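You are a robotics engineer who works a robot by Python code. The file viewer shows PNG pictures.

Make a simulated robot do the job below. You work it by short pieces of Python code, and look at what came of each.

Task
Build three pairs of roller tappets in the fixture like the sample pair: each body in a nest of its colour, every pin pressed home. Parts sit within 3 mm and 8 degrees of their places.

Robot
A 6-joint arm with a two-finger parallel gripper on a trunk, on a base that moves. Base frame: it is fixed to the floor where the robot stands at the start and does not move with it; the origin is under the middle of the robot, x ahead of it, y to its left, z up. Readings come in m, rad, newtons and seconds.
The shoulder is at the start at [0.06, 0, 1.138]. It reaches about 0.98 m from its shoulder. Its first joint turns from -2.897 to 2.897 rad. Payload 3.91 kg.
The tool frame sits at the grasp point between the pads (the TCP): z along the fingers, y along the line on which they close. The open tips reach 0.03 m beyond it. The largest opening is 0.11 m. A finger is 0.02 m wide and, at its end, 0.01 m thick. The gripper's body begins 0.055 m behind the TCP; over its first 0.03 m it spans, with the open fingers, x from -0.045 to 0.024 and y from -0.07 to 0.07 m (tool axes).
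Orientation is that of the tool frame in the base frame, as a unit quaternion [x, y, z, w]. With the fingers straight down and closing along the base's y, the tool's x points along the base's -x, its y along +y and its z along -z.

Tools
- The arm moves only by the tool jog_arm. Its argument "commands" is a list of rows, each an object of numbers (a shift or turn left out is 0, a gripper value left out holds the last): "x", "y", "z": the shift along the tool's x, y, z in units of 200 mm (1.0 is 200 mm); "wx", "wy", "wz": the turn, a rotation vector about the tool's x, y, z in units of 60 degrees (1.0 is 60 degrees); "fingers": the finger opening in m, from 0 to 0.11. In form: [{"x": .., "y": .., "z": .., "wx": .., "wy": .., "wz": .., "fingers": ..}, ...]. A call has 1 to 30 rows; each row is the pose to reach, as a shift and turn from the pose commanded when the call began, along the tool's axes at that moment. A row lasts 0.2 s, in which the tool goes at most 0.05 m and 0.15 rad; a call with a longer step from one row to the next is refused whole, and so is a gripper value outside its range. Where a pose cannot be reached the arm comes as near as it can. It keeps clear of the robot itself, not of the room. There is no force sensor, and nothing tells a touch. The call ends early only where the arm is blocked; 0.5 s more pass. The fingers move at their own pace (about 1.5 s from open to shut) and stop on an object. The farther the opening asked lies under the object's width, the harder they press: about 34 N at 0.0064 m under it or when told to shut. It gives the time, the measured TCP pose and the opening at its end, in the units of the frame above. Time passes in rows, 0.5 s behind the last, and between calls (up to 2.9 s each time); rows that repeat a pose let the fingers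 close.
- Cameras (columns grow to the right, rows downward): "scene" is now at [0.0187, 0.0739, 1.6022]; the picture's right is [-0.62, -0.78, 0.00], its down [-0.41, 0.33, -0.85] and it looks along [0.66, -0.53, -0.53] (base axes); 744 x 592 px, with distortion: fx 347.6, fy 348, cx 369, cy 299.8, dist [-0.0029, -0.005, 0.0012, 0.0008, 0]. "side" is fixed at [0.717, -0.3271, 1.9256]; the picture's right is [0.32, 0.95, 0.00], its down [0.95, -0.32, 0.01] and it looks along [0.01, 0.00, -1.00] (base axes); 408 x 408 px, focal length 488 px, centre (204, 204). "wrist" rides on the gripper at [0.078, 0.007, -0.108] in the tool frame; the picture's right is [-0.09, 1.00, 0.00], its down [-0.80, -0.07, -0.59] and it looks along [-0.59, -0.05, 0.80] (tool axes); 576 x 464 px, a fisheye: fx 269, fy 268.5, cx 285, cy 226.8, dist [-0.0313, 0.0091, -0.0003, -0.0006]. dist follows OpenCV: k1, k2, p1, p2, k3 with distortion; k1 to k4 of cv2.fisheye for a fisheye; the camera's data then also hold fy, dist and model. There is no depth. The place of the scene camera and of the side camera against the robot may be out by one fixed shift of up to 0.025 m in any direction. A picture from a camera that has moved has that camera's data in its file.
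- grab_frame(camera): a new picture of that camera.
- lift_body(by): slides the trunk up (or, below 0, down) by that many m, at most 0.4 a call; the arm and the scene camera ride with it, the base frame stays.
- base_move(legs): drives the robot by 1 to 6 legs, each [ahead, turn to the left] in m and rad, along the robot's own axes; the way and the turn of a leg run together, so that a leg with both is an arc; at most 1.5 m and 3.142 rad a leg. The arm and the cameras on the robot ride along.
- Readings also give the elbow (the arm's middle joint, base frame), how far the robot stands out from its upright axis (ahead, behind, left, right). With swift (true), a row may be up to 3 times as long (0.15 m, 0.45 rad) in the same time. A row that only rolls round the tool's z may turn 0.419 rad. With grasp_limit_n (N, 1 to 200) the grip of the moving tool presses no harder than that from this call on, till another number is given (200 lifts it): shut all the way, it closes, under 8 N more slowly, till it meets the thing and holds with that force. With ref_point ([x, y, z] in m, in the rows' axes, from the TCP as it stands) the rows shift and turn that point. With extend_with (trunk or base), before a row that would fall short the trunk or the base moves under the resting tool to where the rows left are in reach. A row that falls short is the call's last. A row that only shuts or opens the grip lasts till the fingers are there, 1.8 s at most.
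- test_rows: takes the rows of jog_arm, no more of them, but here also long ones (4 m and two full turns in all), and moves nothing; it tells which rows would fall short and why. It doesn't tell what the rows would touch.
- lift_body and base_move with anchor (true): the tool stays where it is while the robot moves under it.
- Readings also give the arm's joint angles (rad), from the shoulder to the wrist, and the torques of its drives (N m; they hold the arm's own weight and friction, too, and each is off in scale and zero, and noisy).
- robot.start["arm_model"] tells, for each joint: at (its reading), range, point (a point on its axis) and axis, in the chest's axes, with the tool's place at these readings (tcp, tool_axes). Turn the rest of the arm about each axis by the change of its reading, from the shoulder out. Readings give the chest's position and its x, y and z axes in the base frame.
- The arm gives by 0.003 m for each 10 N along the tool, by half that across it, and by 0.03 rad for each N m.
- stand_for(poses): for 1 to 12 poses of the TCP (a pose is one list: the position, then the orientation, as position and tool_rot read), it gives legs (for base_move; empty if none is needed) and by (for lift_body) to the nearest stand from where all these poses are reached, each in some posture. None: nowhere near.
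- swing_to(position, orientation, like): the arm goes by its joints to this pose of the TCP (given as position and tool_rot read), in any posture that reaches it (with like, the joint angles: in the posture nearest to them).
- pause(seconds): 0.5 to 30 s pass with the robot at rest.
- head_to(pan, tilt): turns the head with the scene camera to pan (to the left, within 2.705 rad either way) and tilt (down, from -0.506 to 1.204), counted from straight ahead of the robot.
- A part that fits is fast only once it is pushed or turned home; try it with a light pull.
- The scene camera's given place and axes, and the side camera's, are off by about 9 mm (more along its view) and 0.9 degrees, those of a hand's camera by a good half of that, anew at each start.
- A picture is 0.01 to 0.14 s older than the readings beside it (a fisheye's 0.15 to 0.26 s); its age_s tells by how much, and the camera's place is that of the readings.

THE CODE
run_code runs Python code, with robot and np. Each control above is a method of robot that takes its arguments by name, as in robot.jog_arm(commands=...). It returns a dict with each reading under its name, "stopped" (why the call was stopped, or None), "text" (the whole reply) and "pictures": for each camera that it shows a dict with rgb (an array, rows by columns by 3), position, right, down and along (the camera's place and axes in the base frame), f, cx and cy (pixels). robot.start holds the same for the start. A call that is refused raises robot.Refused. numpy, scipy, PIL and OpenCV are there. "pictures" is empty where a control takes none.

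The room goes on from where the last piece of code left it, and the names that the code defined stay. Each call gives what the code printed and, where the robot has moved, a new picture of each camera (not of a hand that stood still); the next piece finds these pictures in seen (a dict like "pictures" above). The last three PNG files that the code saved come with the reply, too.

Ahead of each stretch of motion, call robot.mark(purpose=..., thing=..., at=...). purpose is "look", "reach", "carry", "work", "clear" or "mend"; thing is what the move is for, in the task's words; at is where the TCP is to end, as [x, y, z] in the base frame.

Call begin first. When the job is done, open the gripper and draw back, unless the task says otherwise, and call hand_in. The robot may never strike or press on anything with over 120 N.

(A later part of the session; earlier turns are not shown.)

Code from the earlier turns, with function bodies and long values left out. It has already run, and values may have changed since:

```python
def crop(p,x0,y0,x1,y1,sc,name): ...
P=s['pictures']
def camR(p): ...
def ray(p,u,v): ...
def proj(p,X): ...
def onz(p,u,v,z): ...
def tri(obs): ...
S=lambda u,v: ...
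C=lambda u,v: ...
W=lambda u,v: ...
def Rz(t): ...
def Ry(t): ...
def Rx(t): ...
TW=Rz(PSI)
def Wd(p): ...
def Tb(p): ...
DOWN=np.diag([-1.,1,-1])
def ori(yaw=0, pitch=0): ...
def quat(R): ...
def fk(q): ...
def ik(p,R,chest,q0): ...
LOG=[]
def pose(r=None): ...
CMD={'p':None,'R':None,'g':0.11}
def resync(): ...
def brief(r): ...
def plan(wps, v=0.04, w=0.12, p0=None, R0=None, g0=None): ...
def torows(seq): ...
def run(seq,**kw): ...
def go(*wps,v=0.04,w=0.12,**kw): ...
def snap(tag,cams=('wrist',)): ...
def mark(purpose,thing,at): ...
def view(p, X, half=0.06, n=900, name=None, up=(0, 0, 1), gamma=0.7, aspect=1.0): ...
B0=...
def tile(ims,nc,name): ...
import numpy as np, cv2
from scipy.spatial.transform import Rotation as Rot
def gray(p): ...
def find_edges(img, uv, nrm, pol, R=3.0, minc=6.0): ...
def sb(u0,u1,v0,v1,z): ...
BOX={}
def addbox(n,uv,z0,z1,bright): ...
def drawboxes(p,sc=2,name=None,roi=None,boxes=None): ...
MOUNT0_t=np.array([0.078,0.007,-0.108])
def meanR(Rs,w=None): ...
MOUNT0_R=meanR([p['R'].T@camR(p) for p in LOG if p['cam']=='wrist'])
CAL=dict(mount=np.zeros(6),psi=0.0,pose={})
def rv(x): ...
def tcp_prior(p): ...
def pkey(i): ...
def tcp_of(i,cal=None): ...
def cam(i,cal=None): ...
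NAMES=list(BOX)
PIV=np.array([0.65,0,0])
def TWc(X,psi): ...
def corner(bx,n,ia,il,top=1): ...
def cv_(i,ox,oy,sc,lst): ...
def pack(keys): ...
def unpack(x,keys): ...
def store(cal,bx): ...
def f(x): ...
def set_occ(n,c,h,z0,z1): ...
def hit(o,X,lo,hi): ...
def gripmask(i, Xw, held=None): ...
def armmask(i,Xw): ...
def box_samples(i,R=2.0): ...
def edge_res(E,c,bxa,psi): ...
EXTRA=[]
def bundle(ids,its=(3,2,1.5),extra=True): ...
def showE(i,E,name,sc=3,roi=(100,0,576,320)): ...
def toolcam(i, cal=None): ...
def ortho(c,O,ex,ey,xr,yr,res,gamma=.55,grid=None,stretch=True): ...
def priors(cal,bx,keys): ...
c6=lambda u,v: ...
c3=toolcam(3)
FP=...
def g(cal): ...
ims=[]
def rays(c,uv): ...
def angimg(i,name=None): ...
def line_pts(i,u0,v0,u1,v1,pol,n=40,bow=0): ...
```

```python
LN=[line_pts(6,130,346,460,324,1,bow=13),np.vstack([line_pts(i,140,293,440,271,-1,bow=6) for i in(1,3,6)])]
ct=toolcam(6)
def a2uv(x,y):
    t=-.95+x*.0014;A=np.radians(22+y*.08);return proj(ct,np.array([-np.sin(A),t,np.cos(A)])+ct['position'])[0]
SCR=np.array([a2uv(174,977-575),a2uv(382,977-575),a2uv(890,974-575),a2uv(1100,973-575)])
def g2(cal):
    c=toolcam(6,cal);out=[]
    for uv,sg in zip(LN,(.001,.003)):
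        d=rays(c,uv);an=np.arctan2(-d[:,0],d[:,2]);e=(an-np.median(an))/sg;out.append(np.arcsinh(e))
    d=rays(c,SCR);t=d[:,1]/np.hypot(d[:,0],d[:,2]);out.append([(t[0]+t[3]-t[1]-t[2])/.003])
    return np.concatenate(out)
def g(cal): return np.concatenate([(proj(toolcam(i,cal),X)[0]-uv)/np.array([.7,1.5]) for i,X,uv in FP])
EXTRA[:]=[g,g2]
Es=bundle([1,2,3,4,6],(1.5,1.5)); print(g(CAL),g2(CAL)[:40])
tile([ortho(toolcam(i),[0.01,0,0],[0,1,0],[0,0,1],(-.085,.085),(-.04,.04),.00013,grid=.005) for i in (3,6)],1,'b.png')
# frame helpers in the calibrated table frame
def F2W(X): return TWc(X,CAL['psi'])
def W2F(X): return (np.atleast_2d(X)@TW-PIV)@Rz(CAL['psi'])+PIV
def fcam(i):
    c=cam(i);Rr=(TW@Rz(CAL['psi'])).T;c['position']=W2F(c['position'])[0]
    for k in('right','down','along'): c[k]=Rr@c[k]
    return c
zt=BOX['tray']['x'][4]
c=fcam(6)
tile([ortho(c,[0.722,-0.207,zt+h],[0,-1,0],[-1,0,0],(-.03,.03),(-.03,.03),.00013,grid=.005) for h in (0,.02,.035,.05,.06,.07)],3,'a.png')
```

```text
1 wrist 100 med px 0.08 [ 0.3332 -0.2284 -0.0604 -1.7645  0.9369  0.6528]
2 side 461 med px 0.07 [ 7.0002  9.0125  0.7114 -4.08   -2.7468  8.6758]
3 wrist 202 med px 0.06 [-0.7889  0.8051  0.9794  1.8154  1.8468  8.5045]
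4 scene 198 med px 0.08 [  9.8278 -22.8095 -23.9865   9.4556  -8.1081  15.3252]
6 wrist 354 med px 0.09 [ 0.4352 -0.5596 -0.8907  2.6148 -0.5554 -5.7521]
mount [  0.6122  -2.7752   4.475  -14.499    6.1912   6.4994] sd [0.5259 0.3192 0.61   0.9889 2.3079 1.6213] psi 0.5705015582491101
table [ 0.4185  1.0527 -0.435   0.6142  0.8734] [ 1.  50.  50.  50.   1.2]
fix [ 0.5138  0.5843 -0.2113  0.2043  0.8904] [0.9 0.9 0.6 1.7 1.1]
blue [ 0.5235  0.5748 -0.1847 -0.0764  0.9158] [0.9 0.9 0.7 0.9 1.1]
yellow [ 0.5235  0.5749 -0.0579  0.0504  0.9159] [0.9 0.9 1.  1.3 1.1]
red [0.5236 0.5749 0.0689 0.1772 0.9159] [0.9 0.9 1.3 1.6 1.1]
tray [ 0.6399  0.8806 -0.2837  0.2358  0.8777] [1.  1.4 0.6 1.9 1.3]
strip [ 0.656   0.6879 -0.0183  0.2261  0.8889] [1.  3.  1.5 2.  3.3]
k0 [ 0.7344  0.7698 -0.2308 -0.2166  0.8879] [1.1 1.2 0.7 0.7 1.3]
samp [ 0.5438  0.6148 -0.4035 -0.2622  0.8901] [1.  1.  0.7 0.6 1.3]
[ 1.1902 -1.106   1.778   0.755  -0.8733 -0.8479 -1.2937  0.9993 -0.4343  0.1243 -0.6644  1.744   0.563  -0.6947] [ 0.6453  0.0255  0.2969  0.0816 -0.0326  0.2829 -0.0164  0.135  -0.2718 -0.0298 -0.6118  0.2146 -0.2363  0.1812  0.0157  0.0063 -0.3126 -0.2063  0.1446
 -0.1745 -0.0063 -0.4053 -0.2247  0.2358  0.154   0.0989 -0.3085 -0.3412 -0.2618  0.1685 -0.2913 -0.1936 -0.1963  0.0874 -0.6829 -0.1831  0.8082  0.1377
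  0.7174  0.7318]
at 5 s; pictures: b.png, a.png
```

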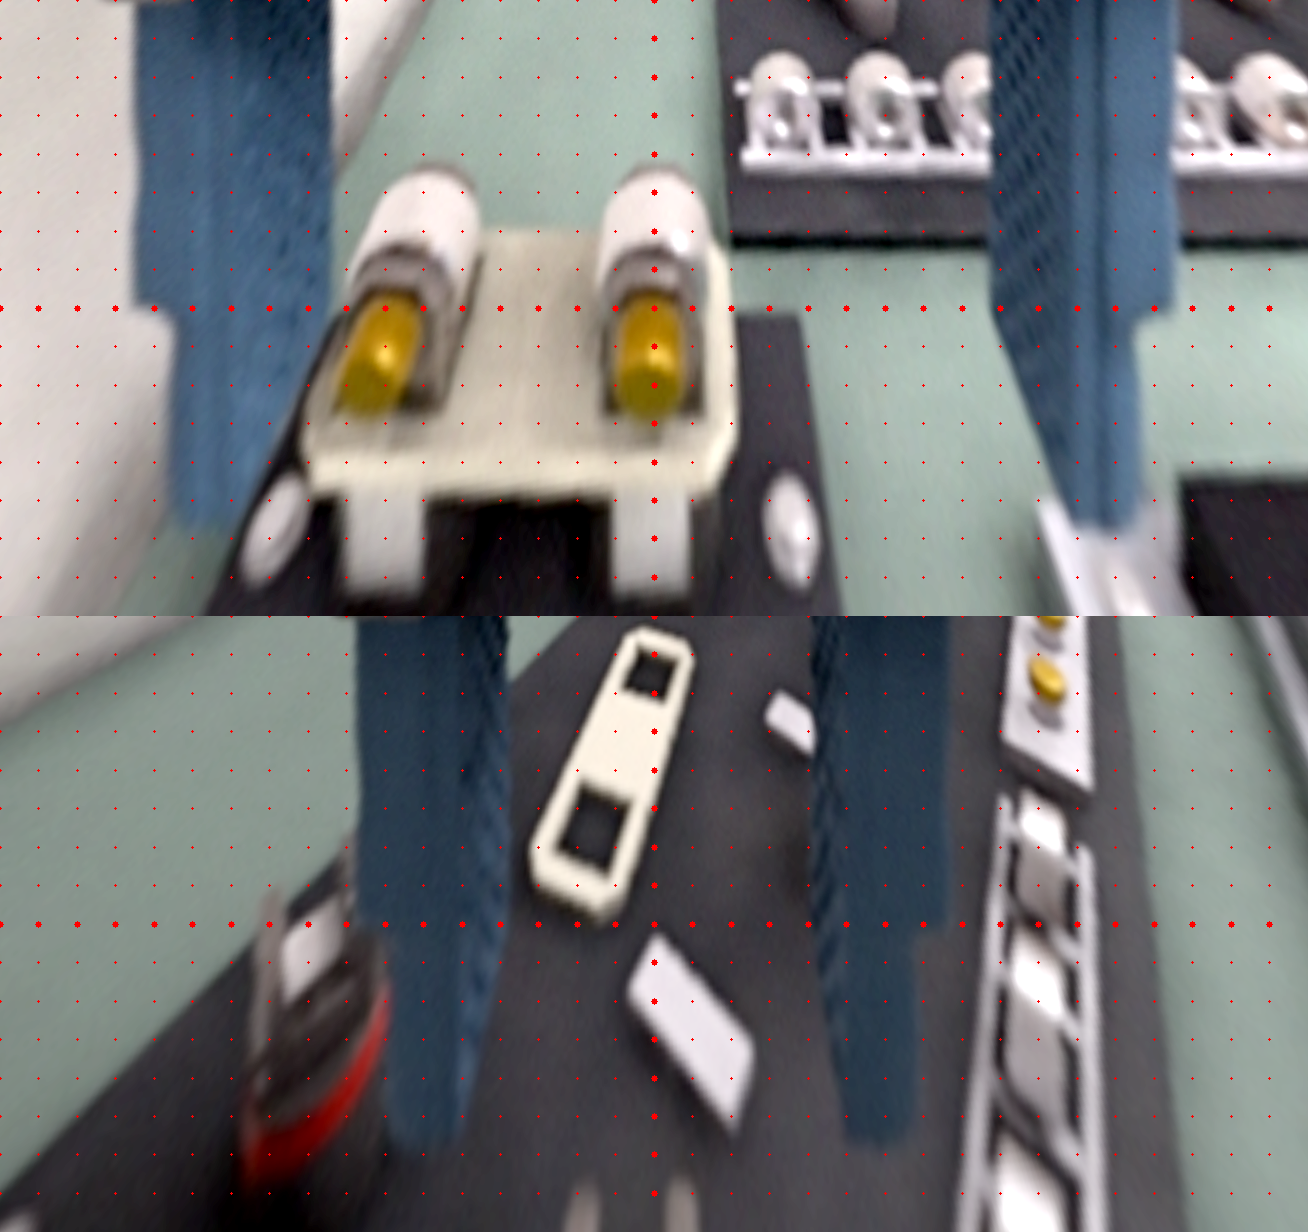

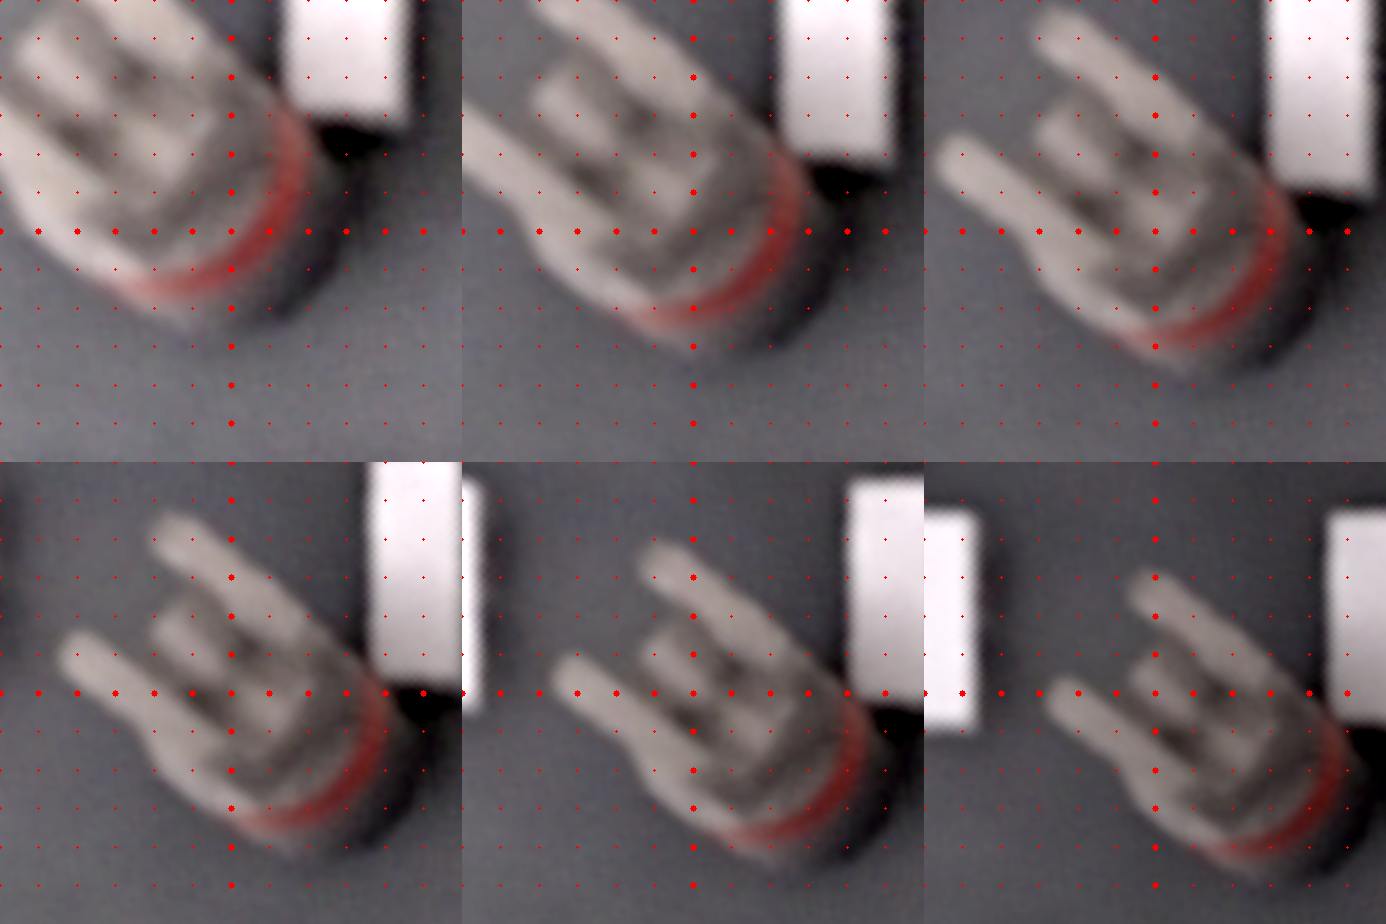

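```python
o=snap('s3',('scene',))
CAL['pose'][7]=CAL['pose'][4].copy()
Es=bundle([1,2,3,4,6,7],(3,1.5))
zt=BOX['tray']['x'][4];zs=BOX['samp']['x'][4]
sa=(BOX['samp']['x'][0]+BOX['samp']['x'][1])/2;sl=(BOX['samp']['x'][2]+BOX['samp']['x'][3])/2
print(sa,sl)
tile([ortho(fcam(i),[sa-.0125,sl,zs],[0,-1,0],[0,0,-1],(-.075,.075),(-.09,.02),.00022,grid=.01) for i in (7,3,1)]+[ortho(fcam(2),[sa,sl,zs+.06],[0,-1,0],[-1,0,0],(-.075,.075),(-.055,.055),.00022,grid=.01)],2,'a.png')
B1={n:np.array(W2F(onz(cam(2),*proj(P['side'],Wd([*v,.95]))[0],.93))[0][:2]) for n,v in B0.items()};print(B1)
FL=dict(r1=-35,r2=-78,b1=0,b2=45,y1=90,y2=210)
def faceview(i,n,ang,d=.0125,res=.0002):
    e=np.array([np.cos(np.radians(ang)),np.sin(np.radians(ang)),0]);return ortho(fcam(i),np.r_[B1[n],zt]+e*d,np.cross([0,0,1],e),[0,0,-1],(-.03,.03),(-.09,.015),res,grid=.01)
tile([faceview(4,'r1',145),faceview(4,'b1',180),faceview(4,'y2',210),faceview(3,'b2',225),faceview(3,'y2',210)],5,'b.png')
```

```text
pic 7 s3 scene
1 wrist 99 med px 0.08 [ 0.2947 -0.1334 -0.02   -0.9816  0.6675  1.3112]
2 side 461 med px 0.07 [ 8.7793  8.8424 -0.2764 -4.2599 -0.949   7.4807]
3 wrist 203 med px 0.07 [-0.7977  0.8562  1.0894  2.11    1.7958  8.8374]
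4 scene 200 med px 0.07 [ 11.0623 -22.0523 -23.7078   8.9939  -7.3074  13.4668]
6 wrist 354 med px 0.09 [ 0.4637 -0.6821 -1.0105  3.0721  0.1332 -5.3426]
7 scene 158 med px 0.07 [ 12.1785 -20.0959 -24.1719   7.3723  -6.6824  12.9981]
mount [  0.6631  -2.5608   4.4466 -13.9786   6.1438   8.152 ] sd [0.5242 0.3126 0.6094 1.005  2.2909 1.5037] psi 0.4968271042710977
table [ 0.4188  1.0527 -0.435   0.6142  0.8737] [ 1.  50.  50.  50.   1.2]
fix [ 0.5141  0.5845 -0.2114  0.2038  0.8905] [0.9 0.9 0.6 1.7 1.1]
blue [ 0.5239  0.5751 -0.1848 -0.0764  0.9161] [0.9 0.9 0.7 0.9 1.1]
yellow [ 0.5239  0.5751 -0.0581  0.0503  0.9161] [0.9 0.9 0.9 1.2 1.1]
red [0.524  0.5751 0.0686 0.1769 0.9161] [0.9 0.9 1.3 1.6 1.1]
tray [ 0.6402  0.8805 -0.2837  0.2352  0.8779] [0.9 1.4 0.6 1.8 1.3]
strip [ 0.6562  0.6879 -0.0187  0.2255  0.8891] [1.  2.8 1.5 1.9 3.2]
k0 [ 0.7346  0.7699 -0.2308 -0.2167  0.888 ] [1.1 1.1 0.7 0.7 1.3]
samp [ 0.544   0.6152 -0.4036 -0.2623  0.8902] [1.  1.  0.7 0.6 1.3]
0.5796036965425363 -0.3329783575876649
{'r1': array([ 0.7236, -0.2065]), 'r2': array([ 0.8174, -0.2184]), 'b1': array([ 0.7207, -0.0817]), 'b2': array([ 0.7335, -0.0093]), 'y1': array([0.7753, 0.0513]), 'y2': array([0.7454, 0.1454])}
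at 5 s; pictures: a.png, b.png
```

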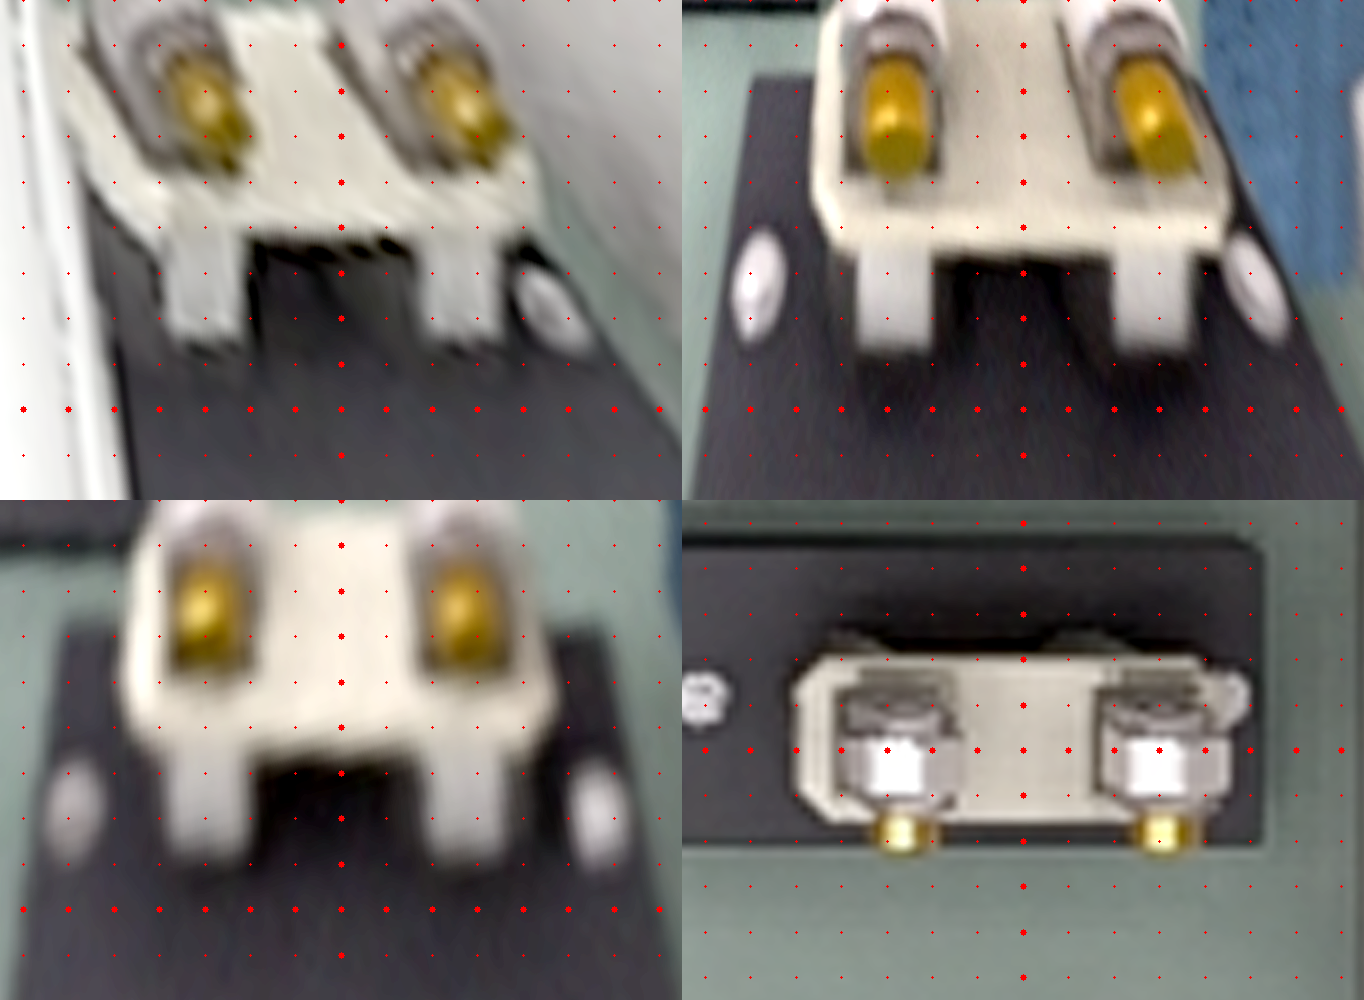

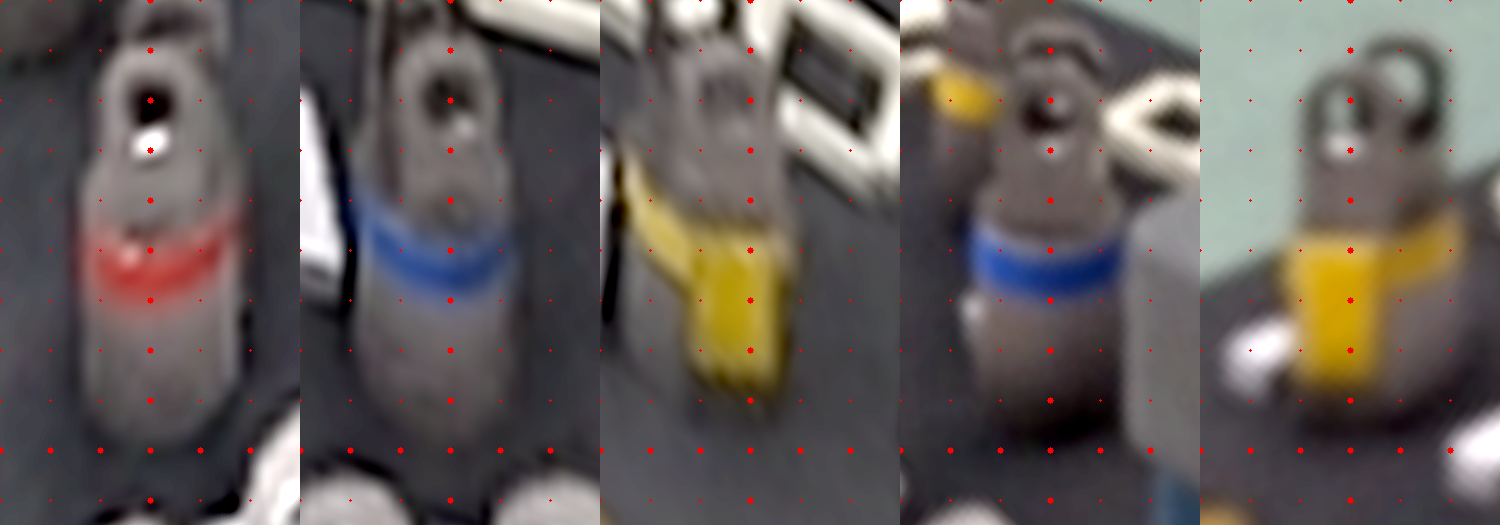

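```python
SH=dict(Rb=.016,Hs=.044,Hb=.035,df=.0135,hp=.013,ti=.007,Re=.0105,Hp=.068,Rh=.0055,Hv=.056)
def body_inside(X,s):
    x,y,z=X[...,0],X[...,1],X[...,2]
    cyl=(x*x+y*y<s['Rb']**2)&(x<s['df'])&(z>0)&(z<s['Hs'])
    prof=((np.abs(y)<s['Re'])&(z>=s['Hs'])&(z<s['Hp']))|(y*y+(z-s['Hp'])**2<s['Re']**2)
    prof&=(y*y+(z-s['Hp'])**2>s['Rh']**2)
    return cyl|(prof&(np.abs(x)<s['hp'])&((np.abs(x)>s['ti'])|(z<s['Hv']-.004+.004*np.abs(y)/s['Re'])))
def body_curves(s,oc):
    # list of (points, kind); kind 's' silhouette only, 'c' colour edge, 'e' any edge
    C=[];th=np.radians(np.arange(36,325,9))
    ring=lambda z:np.c_[s['Rb']*np.cos(th),s['Rb']*np.sin(th),np.full(len(th),z)]
    C+=[(ring(s['Hs']),'s'),(ring(s['Hb']),'c')]
    a0=np.arctan2(oc[1],oc[0]);da=np.arccos(min(.999,s['Rb']/np.hypot(oc[0],oc[1]))) if np.hypot(oc[0],oc[1])>s['Rb']*1.5 else 1.5
    for sg in(-1,1):
        a=a0+sg*da;z=np.linspace(.008,s['Hs']-.003,10);C.append((np.c_[np.full(10,min(s['df'],s['Rb']*np.cos(a))),np.full(10,s['Rb']*np.sin(a)),z],'s'))
    t=np.radians(np.arange(0,181,15));zz=np.linspace(s['Hs']+.003,s['Hp']-.003,7)
    yz=np.vstack([np.c_[np.full(7,s['Re']),zz],np.c_[s['Re']*np.cos(t),s['Hp']+s['Re']*np.sin(t)],np.c_[np.full(7,-s['Re']),zz[::-1]]])
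    for x in(s['hp'],s['ti'],-s['ti'],-s['hp']): C.append((np.c_[np.full(len(yz),x),yz],'s'))
    D=np.hypot(oc[1],oc[2]-s['Hp']);b0=np.arctan2(oc[2]-s['Hp'],oc[1]);db=np.arccos(s['Re']/D)
    for sg in(-1,1):
        b=b0+sg*db
        for sx in(-1,1):
            xs=sx*np.linspace(s['ti']+.0015,s['hp']-.0015,3);C.append((np.c_[xs,np.full(3,s['Re']*np.cos(b)),np.full(3,s['Hp']+s['Re']*np.sin(b))],'s' if np.sin(b)>0 else 'n'))
    t=np.radians(np.arange(0,360,30))
    for x in(s['hp'],-s['hp']): C.append((np.c_[np.full(12,x),s['Rh']*np.cos(t),s['Hp']+s['Rh']*np.sin(t)],'h'))
    return C
def rayhit(inside,s,oc,X,t0,t1,n=160):
    d=oc-X;d/=np.linalg.norm(d,axis=1)[:,None];t=np.linspace(t0,t1,n)
    return inside(X[:,None,:]+t[None,:,None]*d[:,None,:],s).any(1)
def satur(c):
    im=c['rgb'].astype(float);return im.max(2)-im.min(2)
def part_samples(c,inside,curves,s,pos,R,Rpx=2.5,mask=None,minc=2.5,kinds='sce'):
    oc=R.T@(c['position']-pos);C=curves(s,oc)
    X=np.vstack([a for a,k in C]);T=np.vstack([np.gradient(a,axis=0) for a,k in C]);K=np.concatenate([[k]*len(a) for a,k in C])
    T/=np.linalg.norm(T,axis=1)[:,None];P_=lambda Y:proj(c,Y@R.T+pos)
    uv=P_(X);d=X-oc;D=np.linalg.norm(d,axis=1);N=np.cross(T,d/D[:,None]);sn=np.linalg.norm(N,axis=1);N/=sn[:,None]
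    tn=P_(X+T*1e-4)-uv;tn/=np.linalg.norm(tn,axis=1)[:,None];nr=np.c_[-tn[:,1],tn[:,0]];du=((P_(X+N*1e-4)-uv)*nr).sum(1);nr*=np.sign(du)[:,None];mpp=(1e-4/np.abs(du))[:,None]
    vis=~(rayhit(inside,s,oc,X+N*2e-4,.0012,.08)&rayhit(inside,s,oc,X-N*2e-4,.0012,.08))
    hp_=[rayhit(inside,s,oc,X+N*e,-.08,.08,320) for e in(3e-4,2.2*mpp)];hm=[rayhit(inside,s,oc,X-N*e,-.08,.08,320) for e in(3e-4,1.2*mpp)]
    hp2=rayhit(inside,s,oc,X+N*1.2*mpp,-.08,.08,320);hm2=rayhit(inside,s,oc,X-N*2.2*mpp,-.08,.08,320)
    sil=(~hp_[0]&~hp_[1]&hm[0]&hm[1])|(~hm[0]&~hm2&hp_[0]&hp2)
    ok=vis&(sn>.25)&np.where(K=='s',sil,True)&np.isin(K,list(kinds))
    H,Wi=c['rgb'].shape[:2];ok&=(uv[:,0]>6)&(uv[:,0]<Wi-6)&(uv[:,1]>6)&(uv[:,1]<H-6)
    if mask is not None: ok&=~mask(X@R.T+pos)
    off,pk,o2=find_edges(c['rgb'].astype(float).mean(2),uv,nr,np.zeros(len(uv)),Rpx,minc)
    if (K=='c').any():
        pol=np.sign(N[:,2]);off2,pk2,o3=find_edges(satur(c),uv,nr,pol,Rpx,minc);m=K=='c';off[m]=off2[m];o2[m]=o3[m];pk[m]=pk2[m]
    ok&=o2
    return np.where(ok)[0],(uv+nr*off[:,None])[ok],nr[ok]
def part_res(c,curves,s,pos,R,smp):
    idx,uv,nr=smp;X=np.vstack([a for a,k in curves(s,R.T@(c['position']-pos))])[idx]
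    return ((proj(c,X@R.T+pos)-uv)*nr).sum(1) if len(idx) else np.zeros(0)
def part_show(c,inside,curves,s,pos,R,smp=None,ctr=(0,0,.04),half=.05,n=440,up=(0,0,1),gamma=.6):
    v=view_c(c,pos+R@np.array(ctr),half,n,up,gamma);im=v['rgb'];oc=R.T@(c['position']-pos)
    for a,k in curves(s,oc):
        if k=='n': continue
        a=np.vstack([np.linspace(a[i],a[i+1],3,endpoint=False) for i in range(len(a)-1)]);vis=~rayhit(inside,s,oc,a,.0015,.08)
        for u,w in proj(v,a[vis]@R.T+pos) if vis.any() else []: cv2.circle(im,(int(round(u)),int(round(w))),0,(255,0,0),-1)
    if smp is not None:
        for uv in smp[1]:
            o,d=ray(c,*uv);u,w=proj(v,o+d)[0];cv2.circle(im,(int(round(u)),int(round(w))),1,(0,255,0),-1)
    return im
def view_c(c,X,half,n,up=(0,0,1),gamma=.6,aspect=1.0):
    v=view(c,Tb(X),half,n,None,Tb(up),gamma,aspect);im=v['rgb'].astype(float);lo,hi=np.percentile(im,[.5,99.5]);v['rgb']=np.ascontiguousarray((255*np.clip((im-lo)/(hi-lo),0,1)).astype(np.uint8));return v
def maskfor(i):
    return (lambda X:gripmask(i,F2W(X))) if LOG[i]['cam']=='wrist' else (lambda X:armmask(i,F2W(X)))
BP={n:np.r_[B1[n],np.radians(FL[n])] for n in B1}
bpose=lambda x,z:(np.r_[x[:2],z],Rz(x[2]))
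OBS=[(6,'r1'),(6,'r2'),(3,'b2'),(3,'y2')]+[(4,n) for n in BP]+[(2,n) for n in BP]
def gn(f,x,ne,its=6,h=1e-6):
    for it in range(its):
        r0=f(x)
        if it%3==0: J=np.array([(f(x+h*e)-r0)/h for e in np.eye(len(x))]).T
        w=np.ones(len(r0));w[:ne]=1/np.sqrt(1+r0[:ne]**2);x=x-np.linalg.lstsq(J*w[:,None],r0*w,rcond=None)[0]
    return x,np.sqrt(np.diag(np.linalg.pinv((J*w[:,None]).T@(J*w[:,None]))))
def fit_bodies(OBS,BP,zof,free,its=(2.5,2,1.5)):
    names=list(dict.fromkeys(n for i,n in OBS));cs={i:fcam(i) for i,n in OBS};x00=np.r_[[SH[k] for k in free],np.concatenate([BP[n] for n in names])]
    for R_ in its:
        sm=[part_samples(cs[i],body_inside,body_curves,SH,*bpose(BP[n],zof),R_,maskfor(i)) for i,n in OBS];ne=sum(len(s[0]) for s in sm)
        def f(x):
            s=dict(SH,**dict(zip(free,x)));b={n:x[len(free)+3*j:][:3] for j,n in enumerate(names)}
            return np.r_[np.concatenate([part_res(cs[i],body_curves,s,*bpose(b[n],zof),q)/.4 for (i,n),q in zip(OBS,sm)]),(x-x00)/np.r_[[.002]*len(free),[.004,.004,.1]*len(names)]]
        x,sd=gn(f,np.r_[[SH[k] for k in free],np.concatenate([BP[n] for n in names])],ne)
        SH.update(dict(zip(free,x)))
        for j,n in enumerate(names): BP[n]=x[len(free)+3*j:][:3]
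    print({k:round(SH[k]*1000,1) for k in SH})
    for j,n in enumerate(names): print(n,BP[n][:2],round(np.degrees(BP[n][2]),1),sd[len(free)+3*j:][:3]*[1000,1000,57.3])
    return [part_show(cs[i],body_inside,body_curves,SH,*bpose(BP[n],zof),q,n=380,up=(1,0,0) if LOG[i]['cam']=='side' else (0,0,1),half=.045) for (i,n),q in zip(OBS,sm)]
ims=fit_bodies(OBS,BP,zt,['Rb','Hs','Hb','hp','ti','Re','Hp'])
tile(ims,4,'a.png')
```

```text
{'Rb': np.float64(16.0), 'Hs': np.float64(42.8), 'Hb': np.float64(32.3), 'df': 13.5, 'hp': np.float64(11.4), 'ti': np.float64(6.4), 'Re': np.float64(9.8), 'Hp': np.float64(65.6), 'Rh': 5.5, 'Hv': 56.0}
r1 [ 0.7234 -0.2076] -37.9 [0.087  0.0937 0.6231]
r2 [ 0.818  -0.2182] -77.4 [0.1712 0.159  2.1308]
b2 [ 0.7342 -0.0082] 33.5 [0.2342 0.1462 2.0439]
y2 [0.745 0.147] 211.9 [0.1507 0.1474 1.0333]
b1 [ 0.7215 -0.0819] -0.7 [0.2179 0.1511 1.6782]
y1 [0.7756 0.0526] 92.2 [0.2044 0.1652 1.747 ]
at 5 s; pictures: a.png
```

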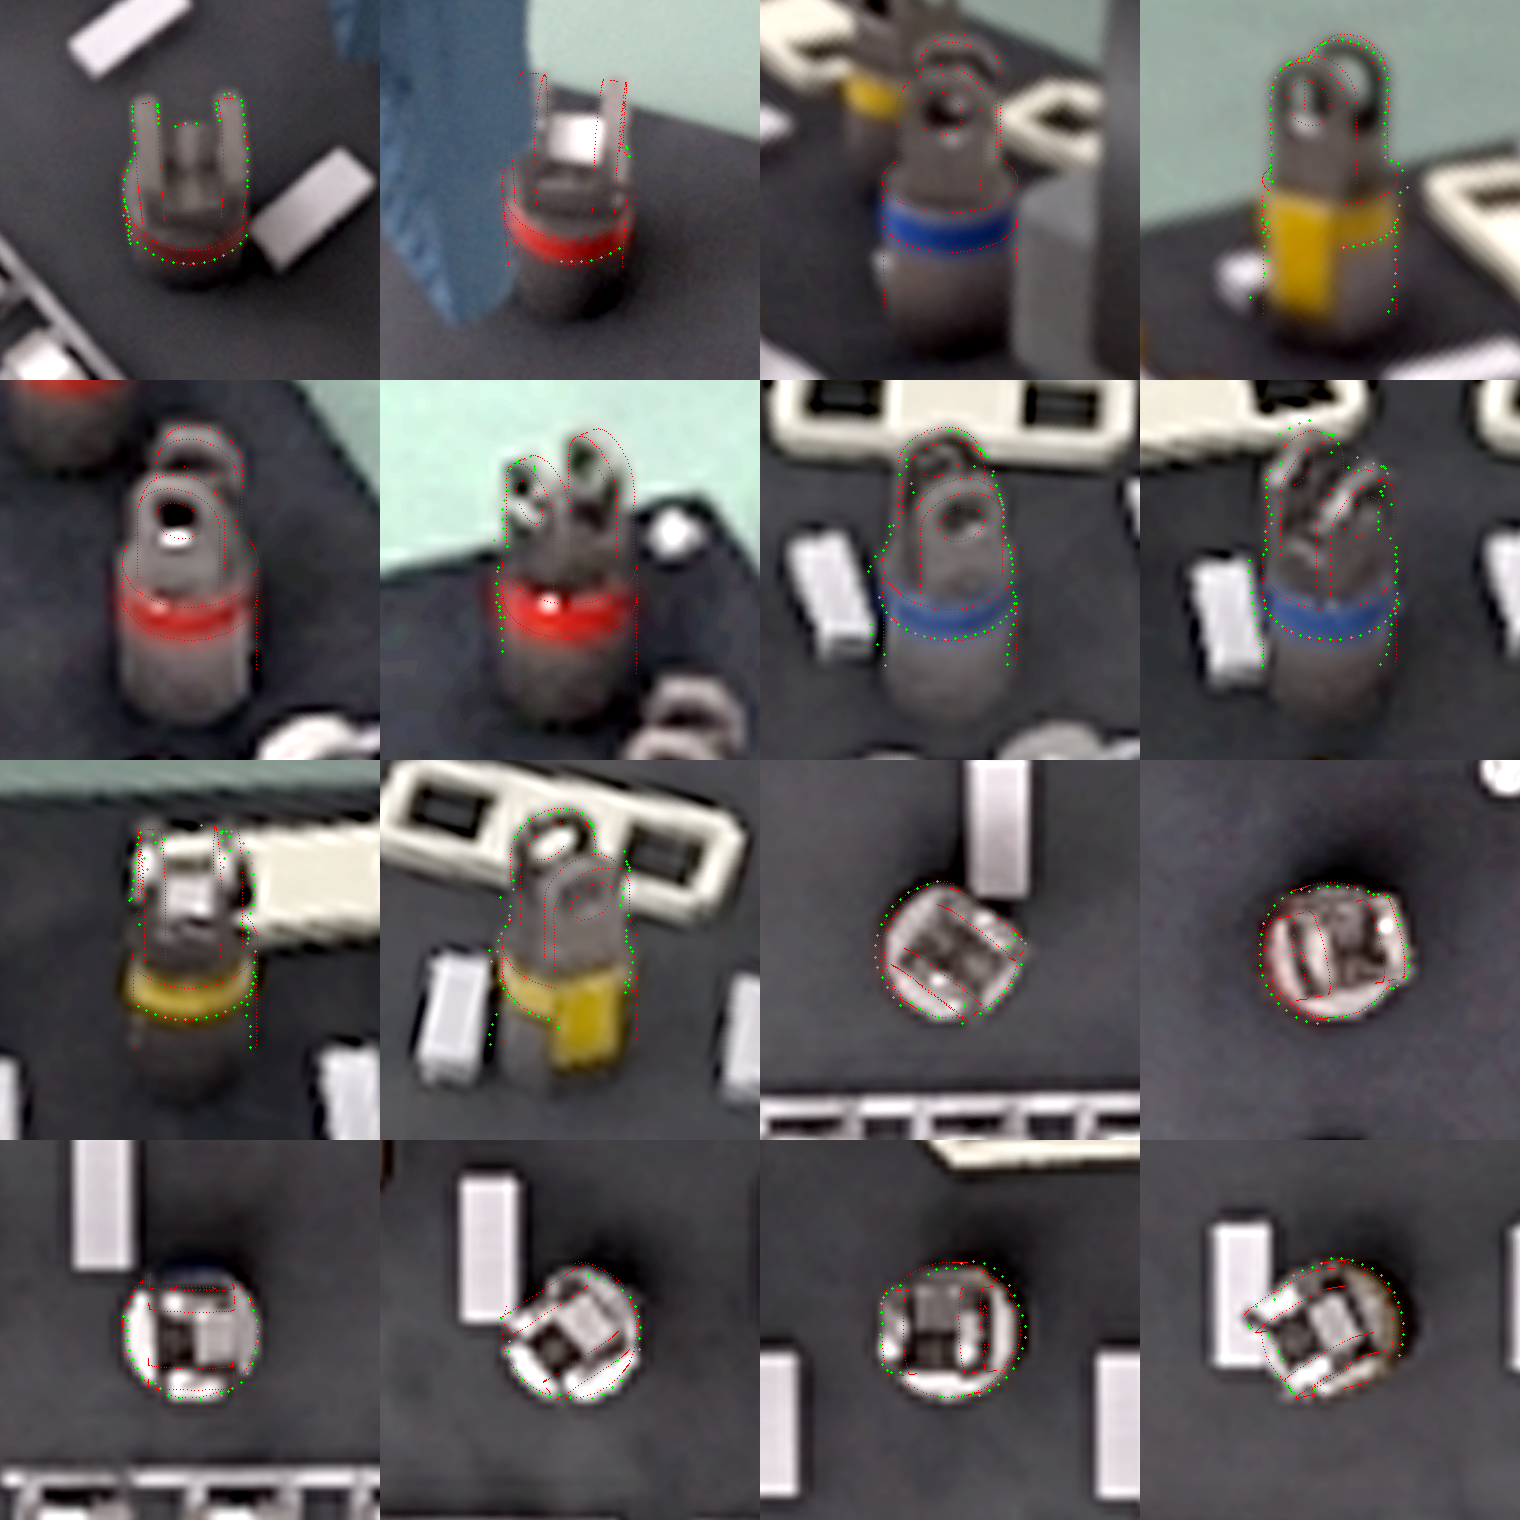

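```python
NS=dict(Rn=.0168,dn=.0145,ch=.002,pitch=.058,da=0.,dl=0.)
def nest_c(n,k,s=None):
    s=s or NS;x=BOX[n]['x'];return np.array([(x[0]+x[1])/2+s['da'],(x[2]+x[3])/2+s['dl']+k*s['pitch']/2,BOX['fix']['x'][4]])
def nest_inside(X,s):
    x,y,z=X[...,0],X[...,1],X[...,2];H=BOX['blue']['x'][4]-BOX['fix']['x'][4];e=np.clip(z-(H-s['ch']),0,None)
    return (z>0)&(z<H)&~((np.hypot(x,y)<s['Rn']+e)&(x>-s['dn']-e))
def nest_curves(s,oc):
    t=np.radians(np.arange(0,360,8));x=np.maximum(s['Rn']*np.cos(t),-s['dn']);y=s['Rn']*np.sin(t);H=BOX['blue']['x'][4]-BOX['fix']['x'][4]
    return [(np.c_[x,y,np.full(len(t),z)],'s') for z in(1e-5,H-s['ch'])]
NO=[(i,n,k) for i in(2,4,6,3) for n in('blue','yellow','red') for k in(-1,1) if i in(2,4) or n=='blue']
cs={i:fcam(i) for i in(2,3,4,6)};fr=['Rn','dn','ch','pitch','da','dl']
for it in range(3):
    sm=[part_samples(cs[i],nest_inside,nest_curves,NS,nest_c(n,k),np.eye(3),2,maskfor(i),8) for i,n,k in NO];ne=sum(len(s[0]) for s in sm);x0=np.array([NS[k] for k in fr])
    def f(x):
        s=dict(zip(fr,x));return np.r_[np.concatenate([part_res(cs[i],nest_curves,s,nest_c(n,k,s),np.eye(3),q)/.3 for (i,n,k),q in zip(NO,sm)]),(x-x0)/.003]
    x,sd=gn(f,x0,ne);NS.update(zip(fr,x))
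print(NS,sd,ne)
tile([part_show(cs[i],nest_inside,nest_curves,NS,nest_c(n,k),np.eye(3),q,(0,0,.012),.03,370,(1,0,0)) for (i,n,k),q in zip(NO,sm)],4,'a.png')
def RF(): return TW@Rz(CAL['psi'])
def oriF(yaw=0,pitch=0): return Rz(np.radians(yaw))@Ry(-np.radians(pitch))@DOWN
def true_pose(i):
    t,R=tcp_of(i);return W2F(t)[0],RF().T@R
def cmd_pose(i=None):
    t,R=(CMD['p'],CMD['R']) if i is None else LOG[i]['cmd'];return W2F(t)[0],RF().T@R
def locate(i,its=(4,2,1.5),quiet=False):
    CAL['pose'].setdefault(i,np.zeros(6));bxa=np.array([BOX[n]['x'] for n in NAMES])
    for R_ in its:
        E=box_samples(i,R_)
        def f(x):
            cal=dict(CAL,pose={i:x});return np.r_[edge_res(E,cam(i,cal),bxa,CAL['psi'])/.35,x/np.r_[[.001]*3,.004,.004,.007]]
        CAL['pose'][i],sd=gn(f,CAL['pose'][i],len(E))
    p,R=true_pose(i);pc,Rc=cmd_pose(i);res=edge_res(E,cam(i),bxa,CAL['psi'])
    if not quiet: print('loc',i,'n',len(E),'med %.2f'%np.median(np.abs(res)),'tcp',p,'true-cmd mm',np.round((p-pc)*1000,2),'deg',np.round(np.degrees(Rot.from_matrix(R@Rc.T).as_rotvec()),2),'true-read',np.round(CAL['pose'][i]*1000,1),'sd',np.round(sd[:3]*1000,2))
    return p,R
OFF=dict(p=np.zeros(3),R=np.eye(3))   # true = cmd + OFF (calibrated frame)
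def setoff(i):
    p,R=true_pose(i);pc,Rc=cmd_pose(i);OFF['p']=p-pc;OFF['R']=R@Rc.T
def WP(p=None,R=None,**kw):
    d=dict(kw)
    if p is not None: d['p']=Tb(F2W(np.array(p,float)-OFF['p'])[0])
    if R is not None: d['R']=RF()@OFF['R'].T@R
    return d
def mark(purpose,thing,at): robot.mark(purpose=purpose,thing=thing,at=[float(x) for x in F2W(np.array(at,float))[0]])
for i in(3,6):
    locate(i);print(1000*(W2F(LOG[i]['tcp'])[0]-cmd_pose(i)[0]))
for n in('blue','yellow','red'): print(n,nest_c(n,-1),nest_c(n,1))
```

```text
{'Rn': np.float64(0.016453611336144494), 'dn': np.float64(0.013729479442574874), 'ch': np.float64(0.0007579474623842442), 'pitch': np.float64(0.057160466508209544), 'da': np.float64(-9.240664036717501e-05), 'dl': np.float64(2.846426842612845e-05)} [0.     0.0001 0.0001 0.0001 0.0001 0.0001] 451
loc 3 n 203 med 0.07 tcp [ 0.5345 -0.3015  1.0297] true-cmd mm [-2.88  2.55 -0.27] deg [0.21 0.26 0.49] true-read [-0.8  0.9  1.1  1.8  1.6  8.8] sd [0.23 0.18 0.18]
[-2.6804  1.4037 -1.3   ]
loc 6 n 354 med 0.09 tcp [ 0.7144 -0.2114  1.0398] true-cmd mm [ 1.22 -0.8  -0.21] deg [0.08 0.17 0.01] true-read [ 0.5 -0.7 -1.   3.3  0.1 -5.4] sd [0.21 0.16 0.11]
[ 0.2741 -0.8362  0.8   ]
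blue [ 0.5494 -0.1592  0.8905] [ 0.5494 -0.102   0.8905]
yellow [ 0.5494 -0.0325  0.8905] [0.5494 0.0247 0.8905]
red [0.5495 0.0942 0.8905] [0.5495 0.1514 0.8905]
at 5 s; pictures: a.png
```

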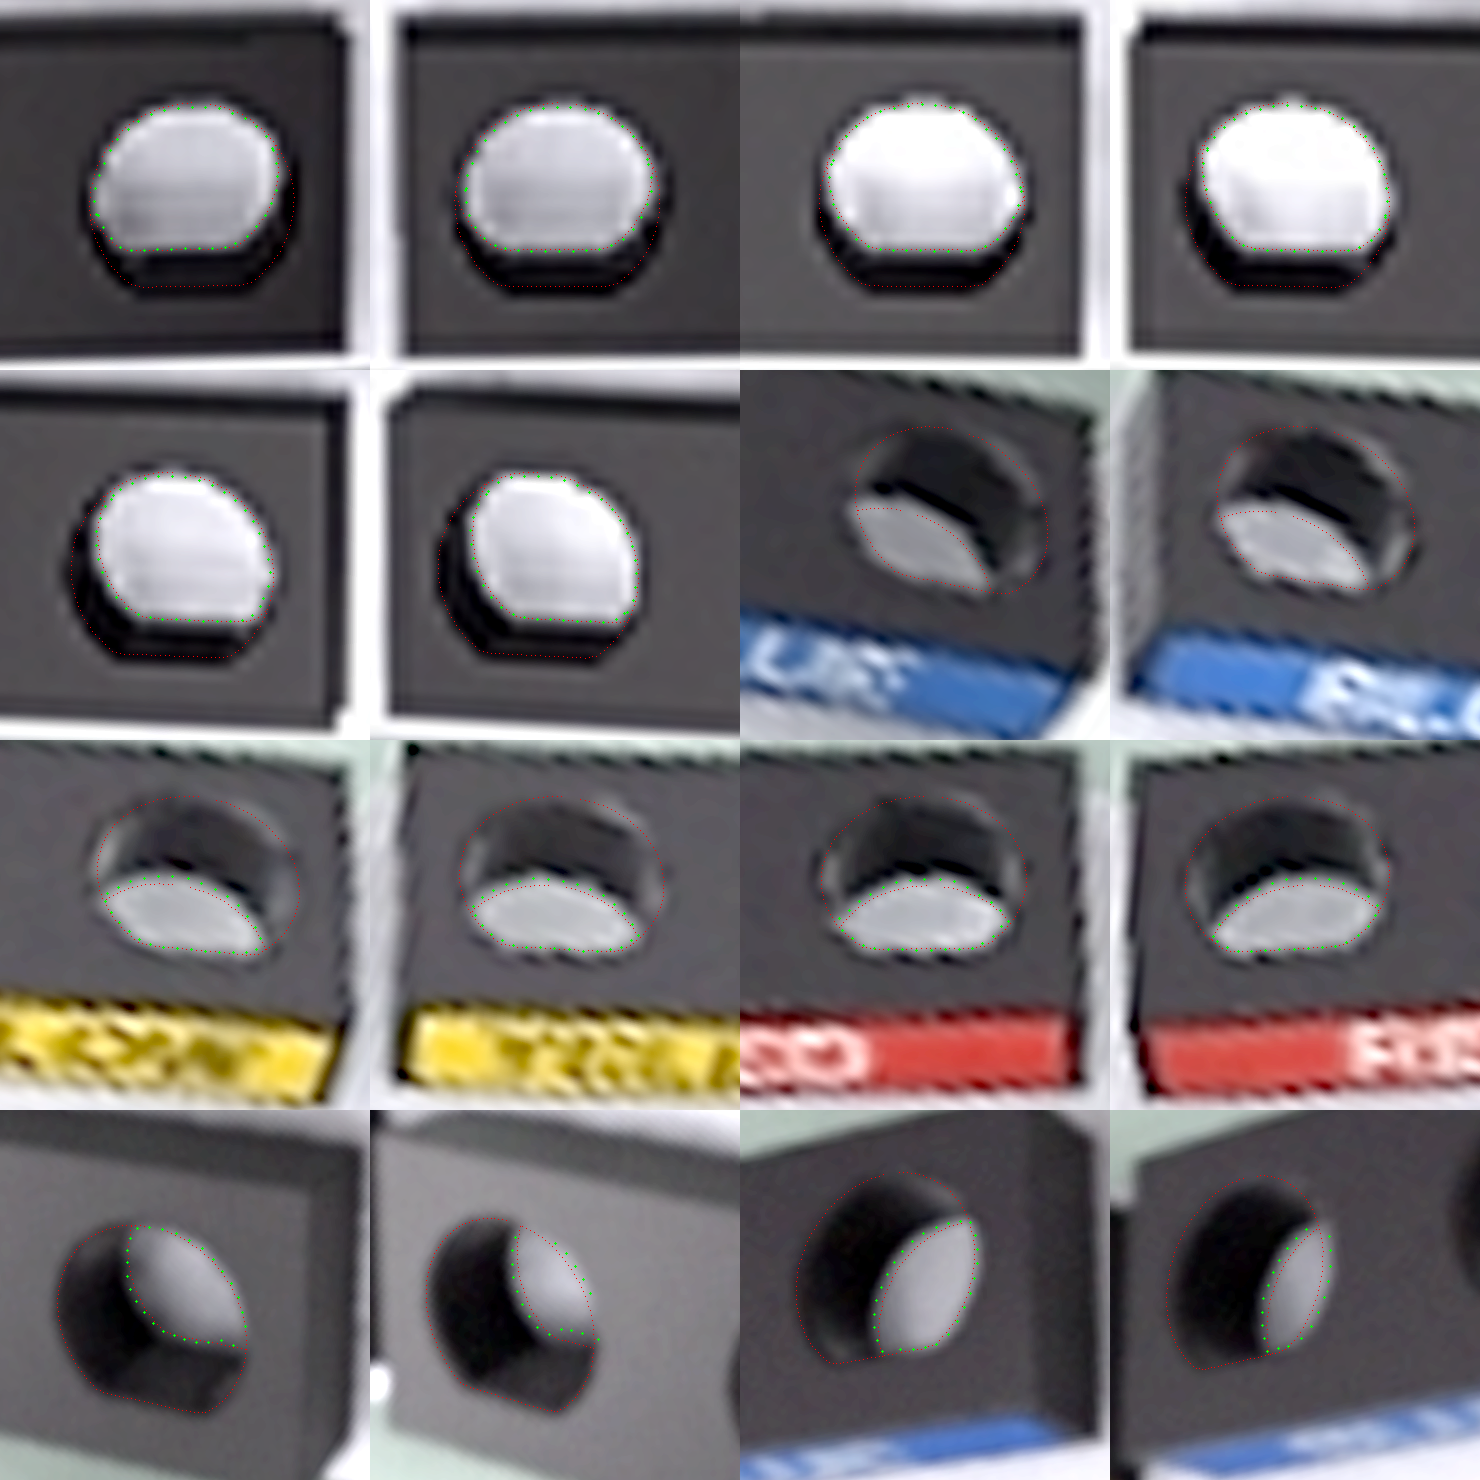

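```python
setoff(6)
zt=BOX['tray']['x'][4]
tgt=np.r_[BP['r1'][:2],zt+.078];yw=np.degrees(BP['r1'][2])+90
mark('reach','red body',tgt)
r=go(WP(tgt+[0,0,.035],oriF(yw),g=.04,v=.025),WP(tgt+[0,0,.006],v=.015),WP(tgt))
rr=robot.grab_frame(camera='wrist');print(rr.keys(),rr['text'])
p=snap('grasp r1');i=len(LOG)-1
locate(i);print(tgt)
ims=fit_bodies([(i,'r1')],dict(BP),zt,[]);tile(ims,1,'a.png')
```

```text
t 6.6 tcp(T) [ 0.7256 -0.2054  0.9559] err mm [ 1.6  0.8 -0.2] rot err deg [ 0.15  0.14 -0.23] grip 0.0403 stopped None q [0.707, 0.906, 0.0, 1.318, -0.005, 0.911, -1.3] tq [-0.45, -37.63, 0.07, -7.54, 0.12, -0.16, 0.01]
dict_keys(['stopped', 'text', 'taken', 'pictures']) taken
pic 8 grasp r1 wrist
loc 8 n 240 med 0.09 tcp [ 0.7242 -0.2063  0.954 ] true-cmd mm [ 2.02  0.48 -2.08] deg [-0.04 -0.06  0.58] true-read [ 1.6 -0.8 -1.3  2.9 -0.7  6.3] sd [0.13 0.11 0.08]
[ 0.7234 -0.2076  0.9559]
{'Rb': np.float64(16.0), 'Hs': np.float64(42.8), 'Hb': np.float64(32.3), 'df': 13.5, 'hp': np.float64(11.4), 'ti': np.float64(6.4), 'Re': np.float64(9.8), 'Hp': np.float64(65.6), 'Rh': 5.5, 'Hv': 56.0}
r1 [ 0.724  -0.2075] -36.9 [0.0566 0.0677 0.3883]
at 7 s; pictures: scene, wrist, side, a.png
```

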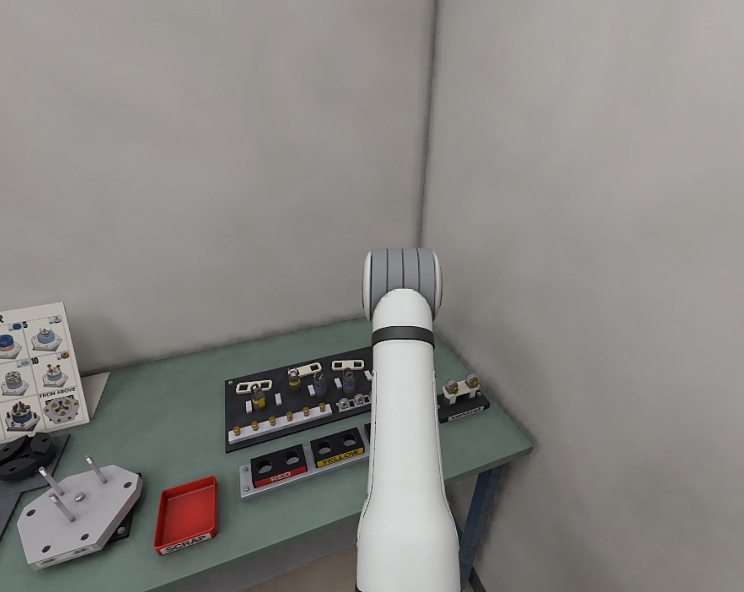

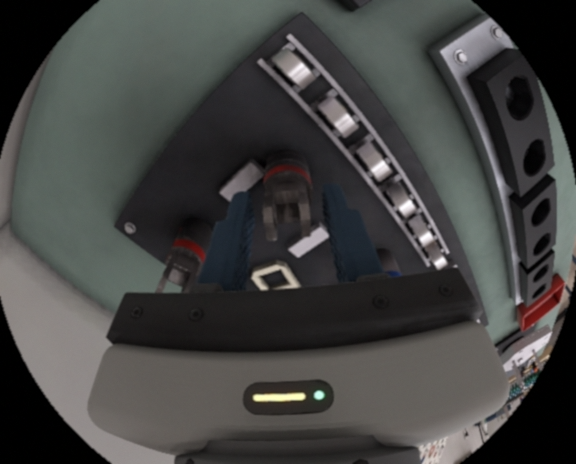

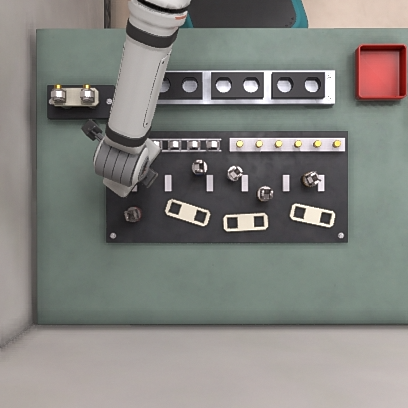

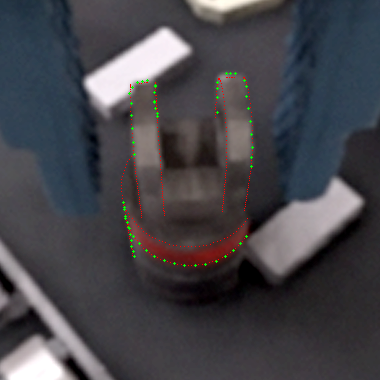

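```python
r=go(dict(g=0.0))
p=snap('closed r1');i=len(LOG)-1
HB=(np.array([-.02,-.02,-.005]),np.array([.02,.02,.082]))
p['held']=HB
locate(i)
Es=bundle([1,2,3,4,6,7,8],(1.5,))
zt=BOX['tray']['x'][4]
locate(i)
ims=fit_bodies([(6,'r1'),(8,'r1'),(3,'y2'),(4,'y2'),(2,'y2'),(2,'r1'),(4,'b1'),(2,'b1')],BP,zt,['Rb','Hs','Hb','hp','ti','Re','Hp'])
b2=dict(BP);ims=ims[:2]+fit_bodies([(i,'r1')],b2,zt,[]);tile(ims,3,'a.png')
```

```text
t 7.3 tcp(T) [ 0.7248 -0.2057  0.9567] err mm [0.9 0.4 0.6] rot err deg [ 0.15  0.14 -0.23] grip 0.0269 stopped None q [0.707, 0.904, 0.0, 1.318, -0.005, 0.913, -1.3] tq [-0.11, -37.73, 0.09, -7.28, 0.11, -0.14, -0.05]
pic 9 closed r1 wrist
loc 9 n 238 med 0.11 tcp [ 0.7244 -0.2061  0.9542] true-cmd mm [ 2.23  0.62 -1.9 ] deg [-0.07 -0.04  0.56] true-read [ 1.2 -0.7 -2.3  2.7 -0.3  6.3] sd [0.13 0.11 0.08]
1 wrist 99 med px 0.08 [ 0.4124 -0.1955 -0.1093 -1.3036  0.6359  0.2   ]
2 side 461 med px 0.07 [ 7.0635  8.6072 -2.4207 -4.26   -1.2305  7.3482]
3 wrist 203 med px 0.07 [-0.8603  0.9944  1.4939  1.932   2.5715  7.4343]
4 scene 200 med px 0.07 [ 11.7456 -23.2501 -25.2914   8.7434  -7.7363  13.295 ]
6 wrist 354 med px 0.08 [-0.3079 -0.3114 -0.6658  2.0002  0.3186 -6.6918]
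7 scene 158 med px 0.07 [ 12.9038 -21.1893 -25.5239   7.0323  -6.9042  12.7689]
8 wrist 240 med px 0.08 [ 0.722  -0.4423 -0.6567  1.7921 -0.5818  4.9423]
mount [  0.7577  -2.7661   4.4642 -14.6455   5.6107   6.8058] sd [0.4955 0.3295 0.6006 0.9967 1.9572 1.7673] psi 0.4916023904524257
table [ 0.4188  1.0527 -0.435   0.6142  0.875 ] [ 0.9 50.  50.  50.   1. ]
fix [ 0.5138  0.5839 -0.2116  0.2023  0.8917] [0.8 0.7 0.5 1.4 0.9]
blue [ 0.5233  0.5749 -0.1851 -0.0771  0.9168] [0.8 0.7 0.5 0.7 0.9]
yellow [ 0.5233  0.5749 -0.0588  0.0492  0.9168] [0.8 0.7 0.8 1.  0.9]
red [0.5234 0.5749 0.0675 0.1756 0.9168] [0.8 0.7 1.1 1.4 0.9]
tray [ 0.6394  0.879  -0.2836  0.2335  0.8792] [0.8 1.1 0.5 1.5 1. ]
strip [ 0.6554  0.6869 -0.0194  0.2239  0.8904] [0.8 2.8 1.4 1.7 3.1]
k0 [ 0.7335  0.7687 -0.2309 -0.2168  0.8892] [0.9 0.9 0.7 0.6 1.1]
samp [ 0.5436  0.6144 -0.4031 -0.2624  0.8917] [0.9 0.8 0.6 0.5 1.1]
loc 9 n 238 med 0.09 tcp [ 0.7235 -0.2061  0.9549] true-cmd mm [ 1.32  0.66 -1.22] deg [-0.11 -0.06  0.48] true-read [ 0.3 -0.4 -1.6  1.8 -0.4  4.8] sd [0.12 0.11 0.08]
{'Rb': np.float64(15.8), 'Hs': np.float64(41.7), 'Hb': np.float64(31.7), 'df': 13.5, 'hp': np.float64(11.1), 'ti': np.float64(6.5), 'Re': np.float64(10.0), 'Hp': np.float64(65.5), 'Rh': 5.5, 'Hv': 56.0}
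r1 [ 0.7228 -0.2077] -36.9 [0.074  0.0799 0.3155]
y2 [0.744  0.1457] 212.6 [0.1477 0.1451 1.0447]
b1 [ 0.7207 -0.0824] 0.6 [0.2401 0.1468 1.6063]
{'Rb': np.float64(15.8), 'Hs': np.float64(41.7), 'Hb': np.float64(31.7), 'df': 13.5, 'hp': np.float64(11.1), 'ti': np.float64(6.5), 'Re': np.float64(10.0), 'Hp': np.float64(65.5), 'Rh': 5.5, 'Hv': 56.0}
r1 [ 0.7228 -0.2077] -36.9 [4.   4.   5.73]
at 7 s; pictures: scene, wrist, side, a.png
```

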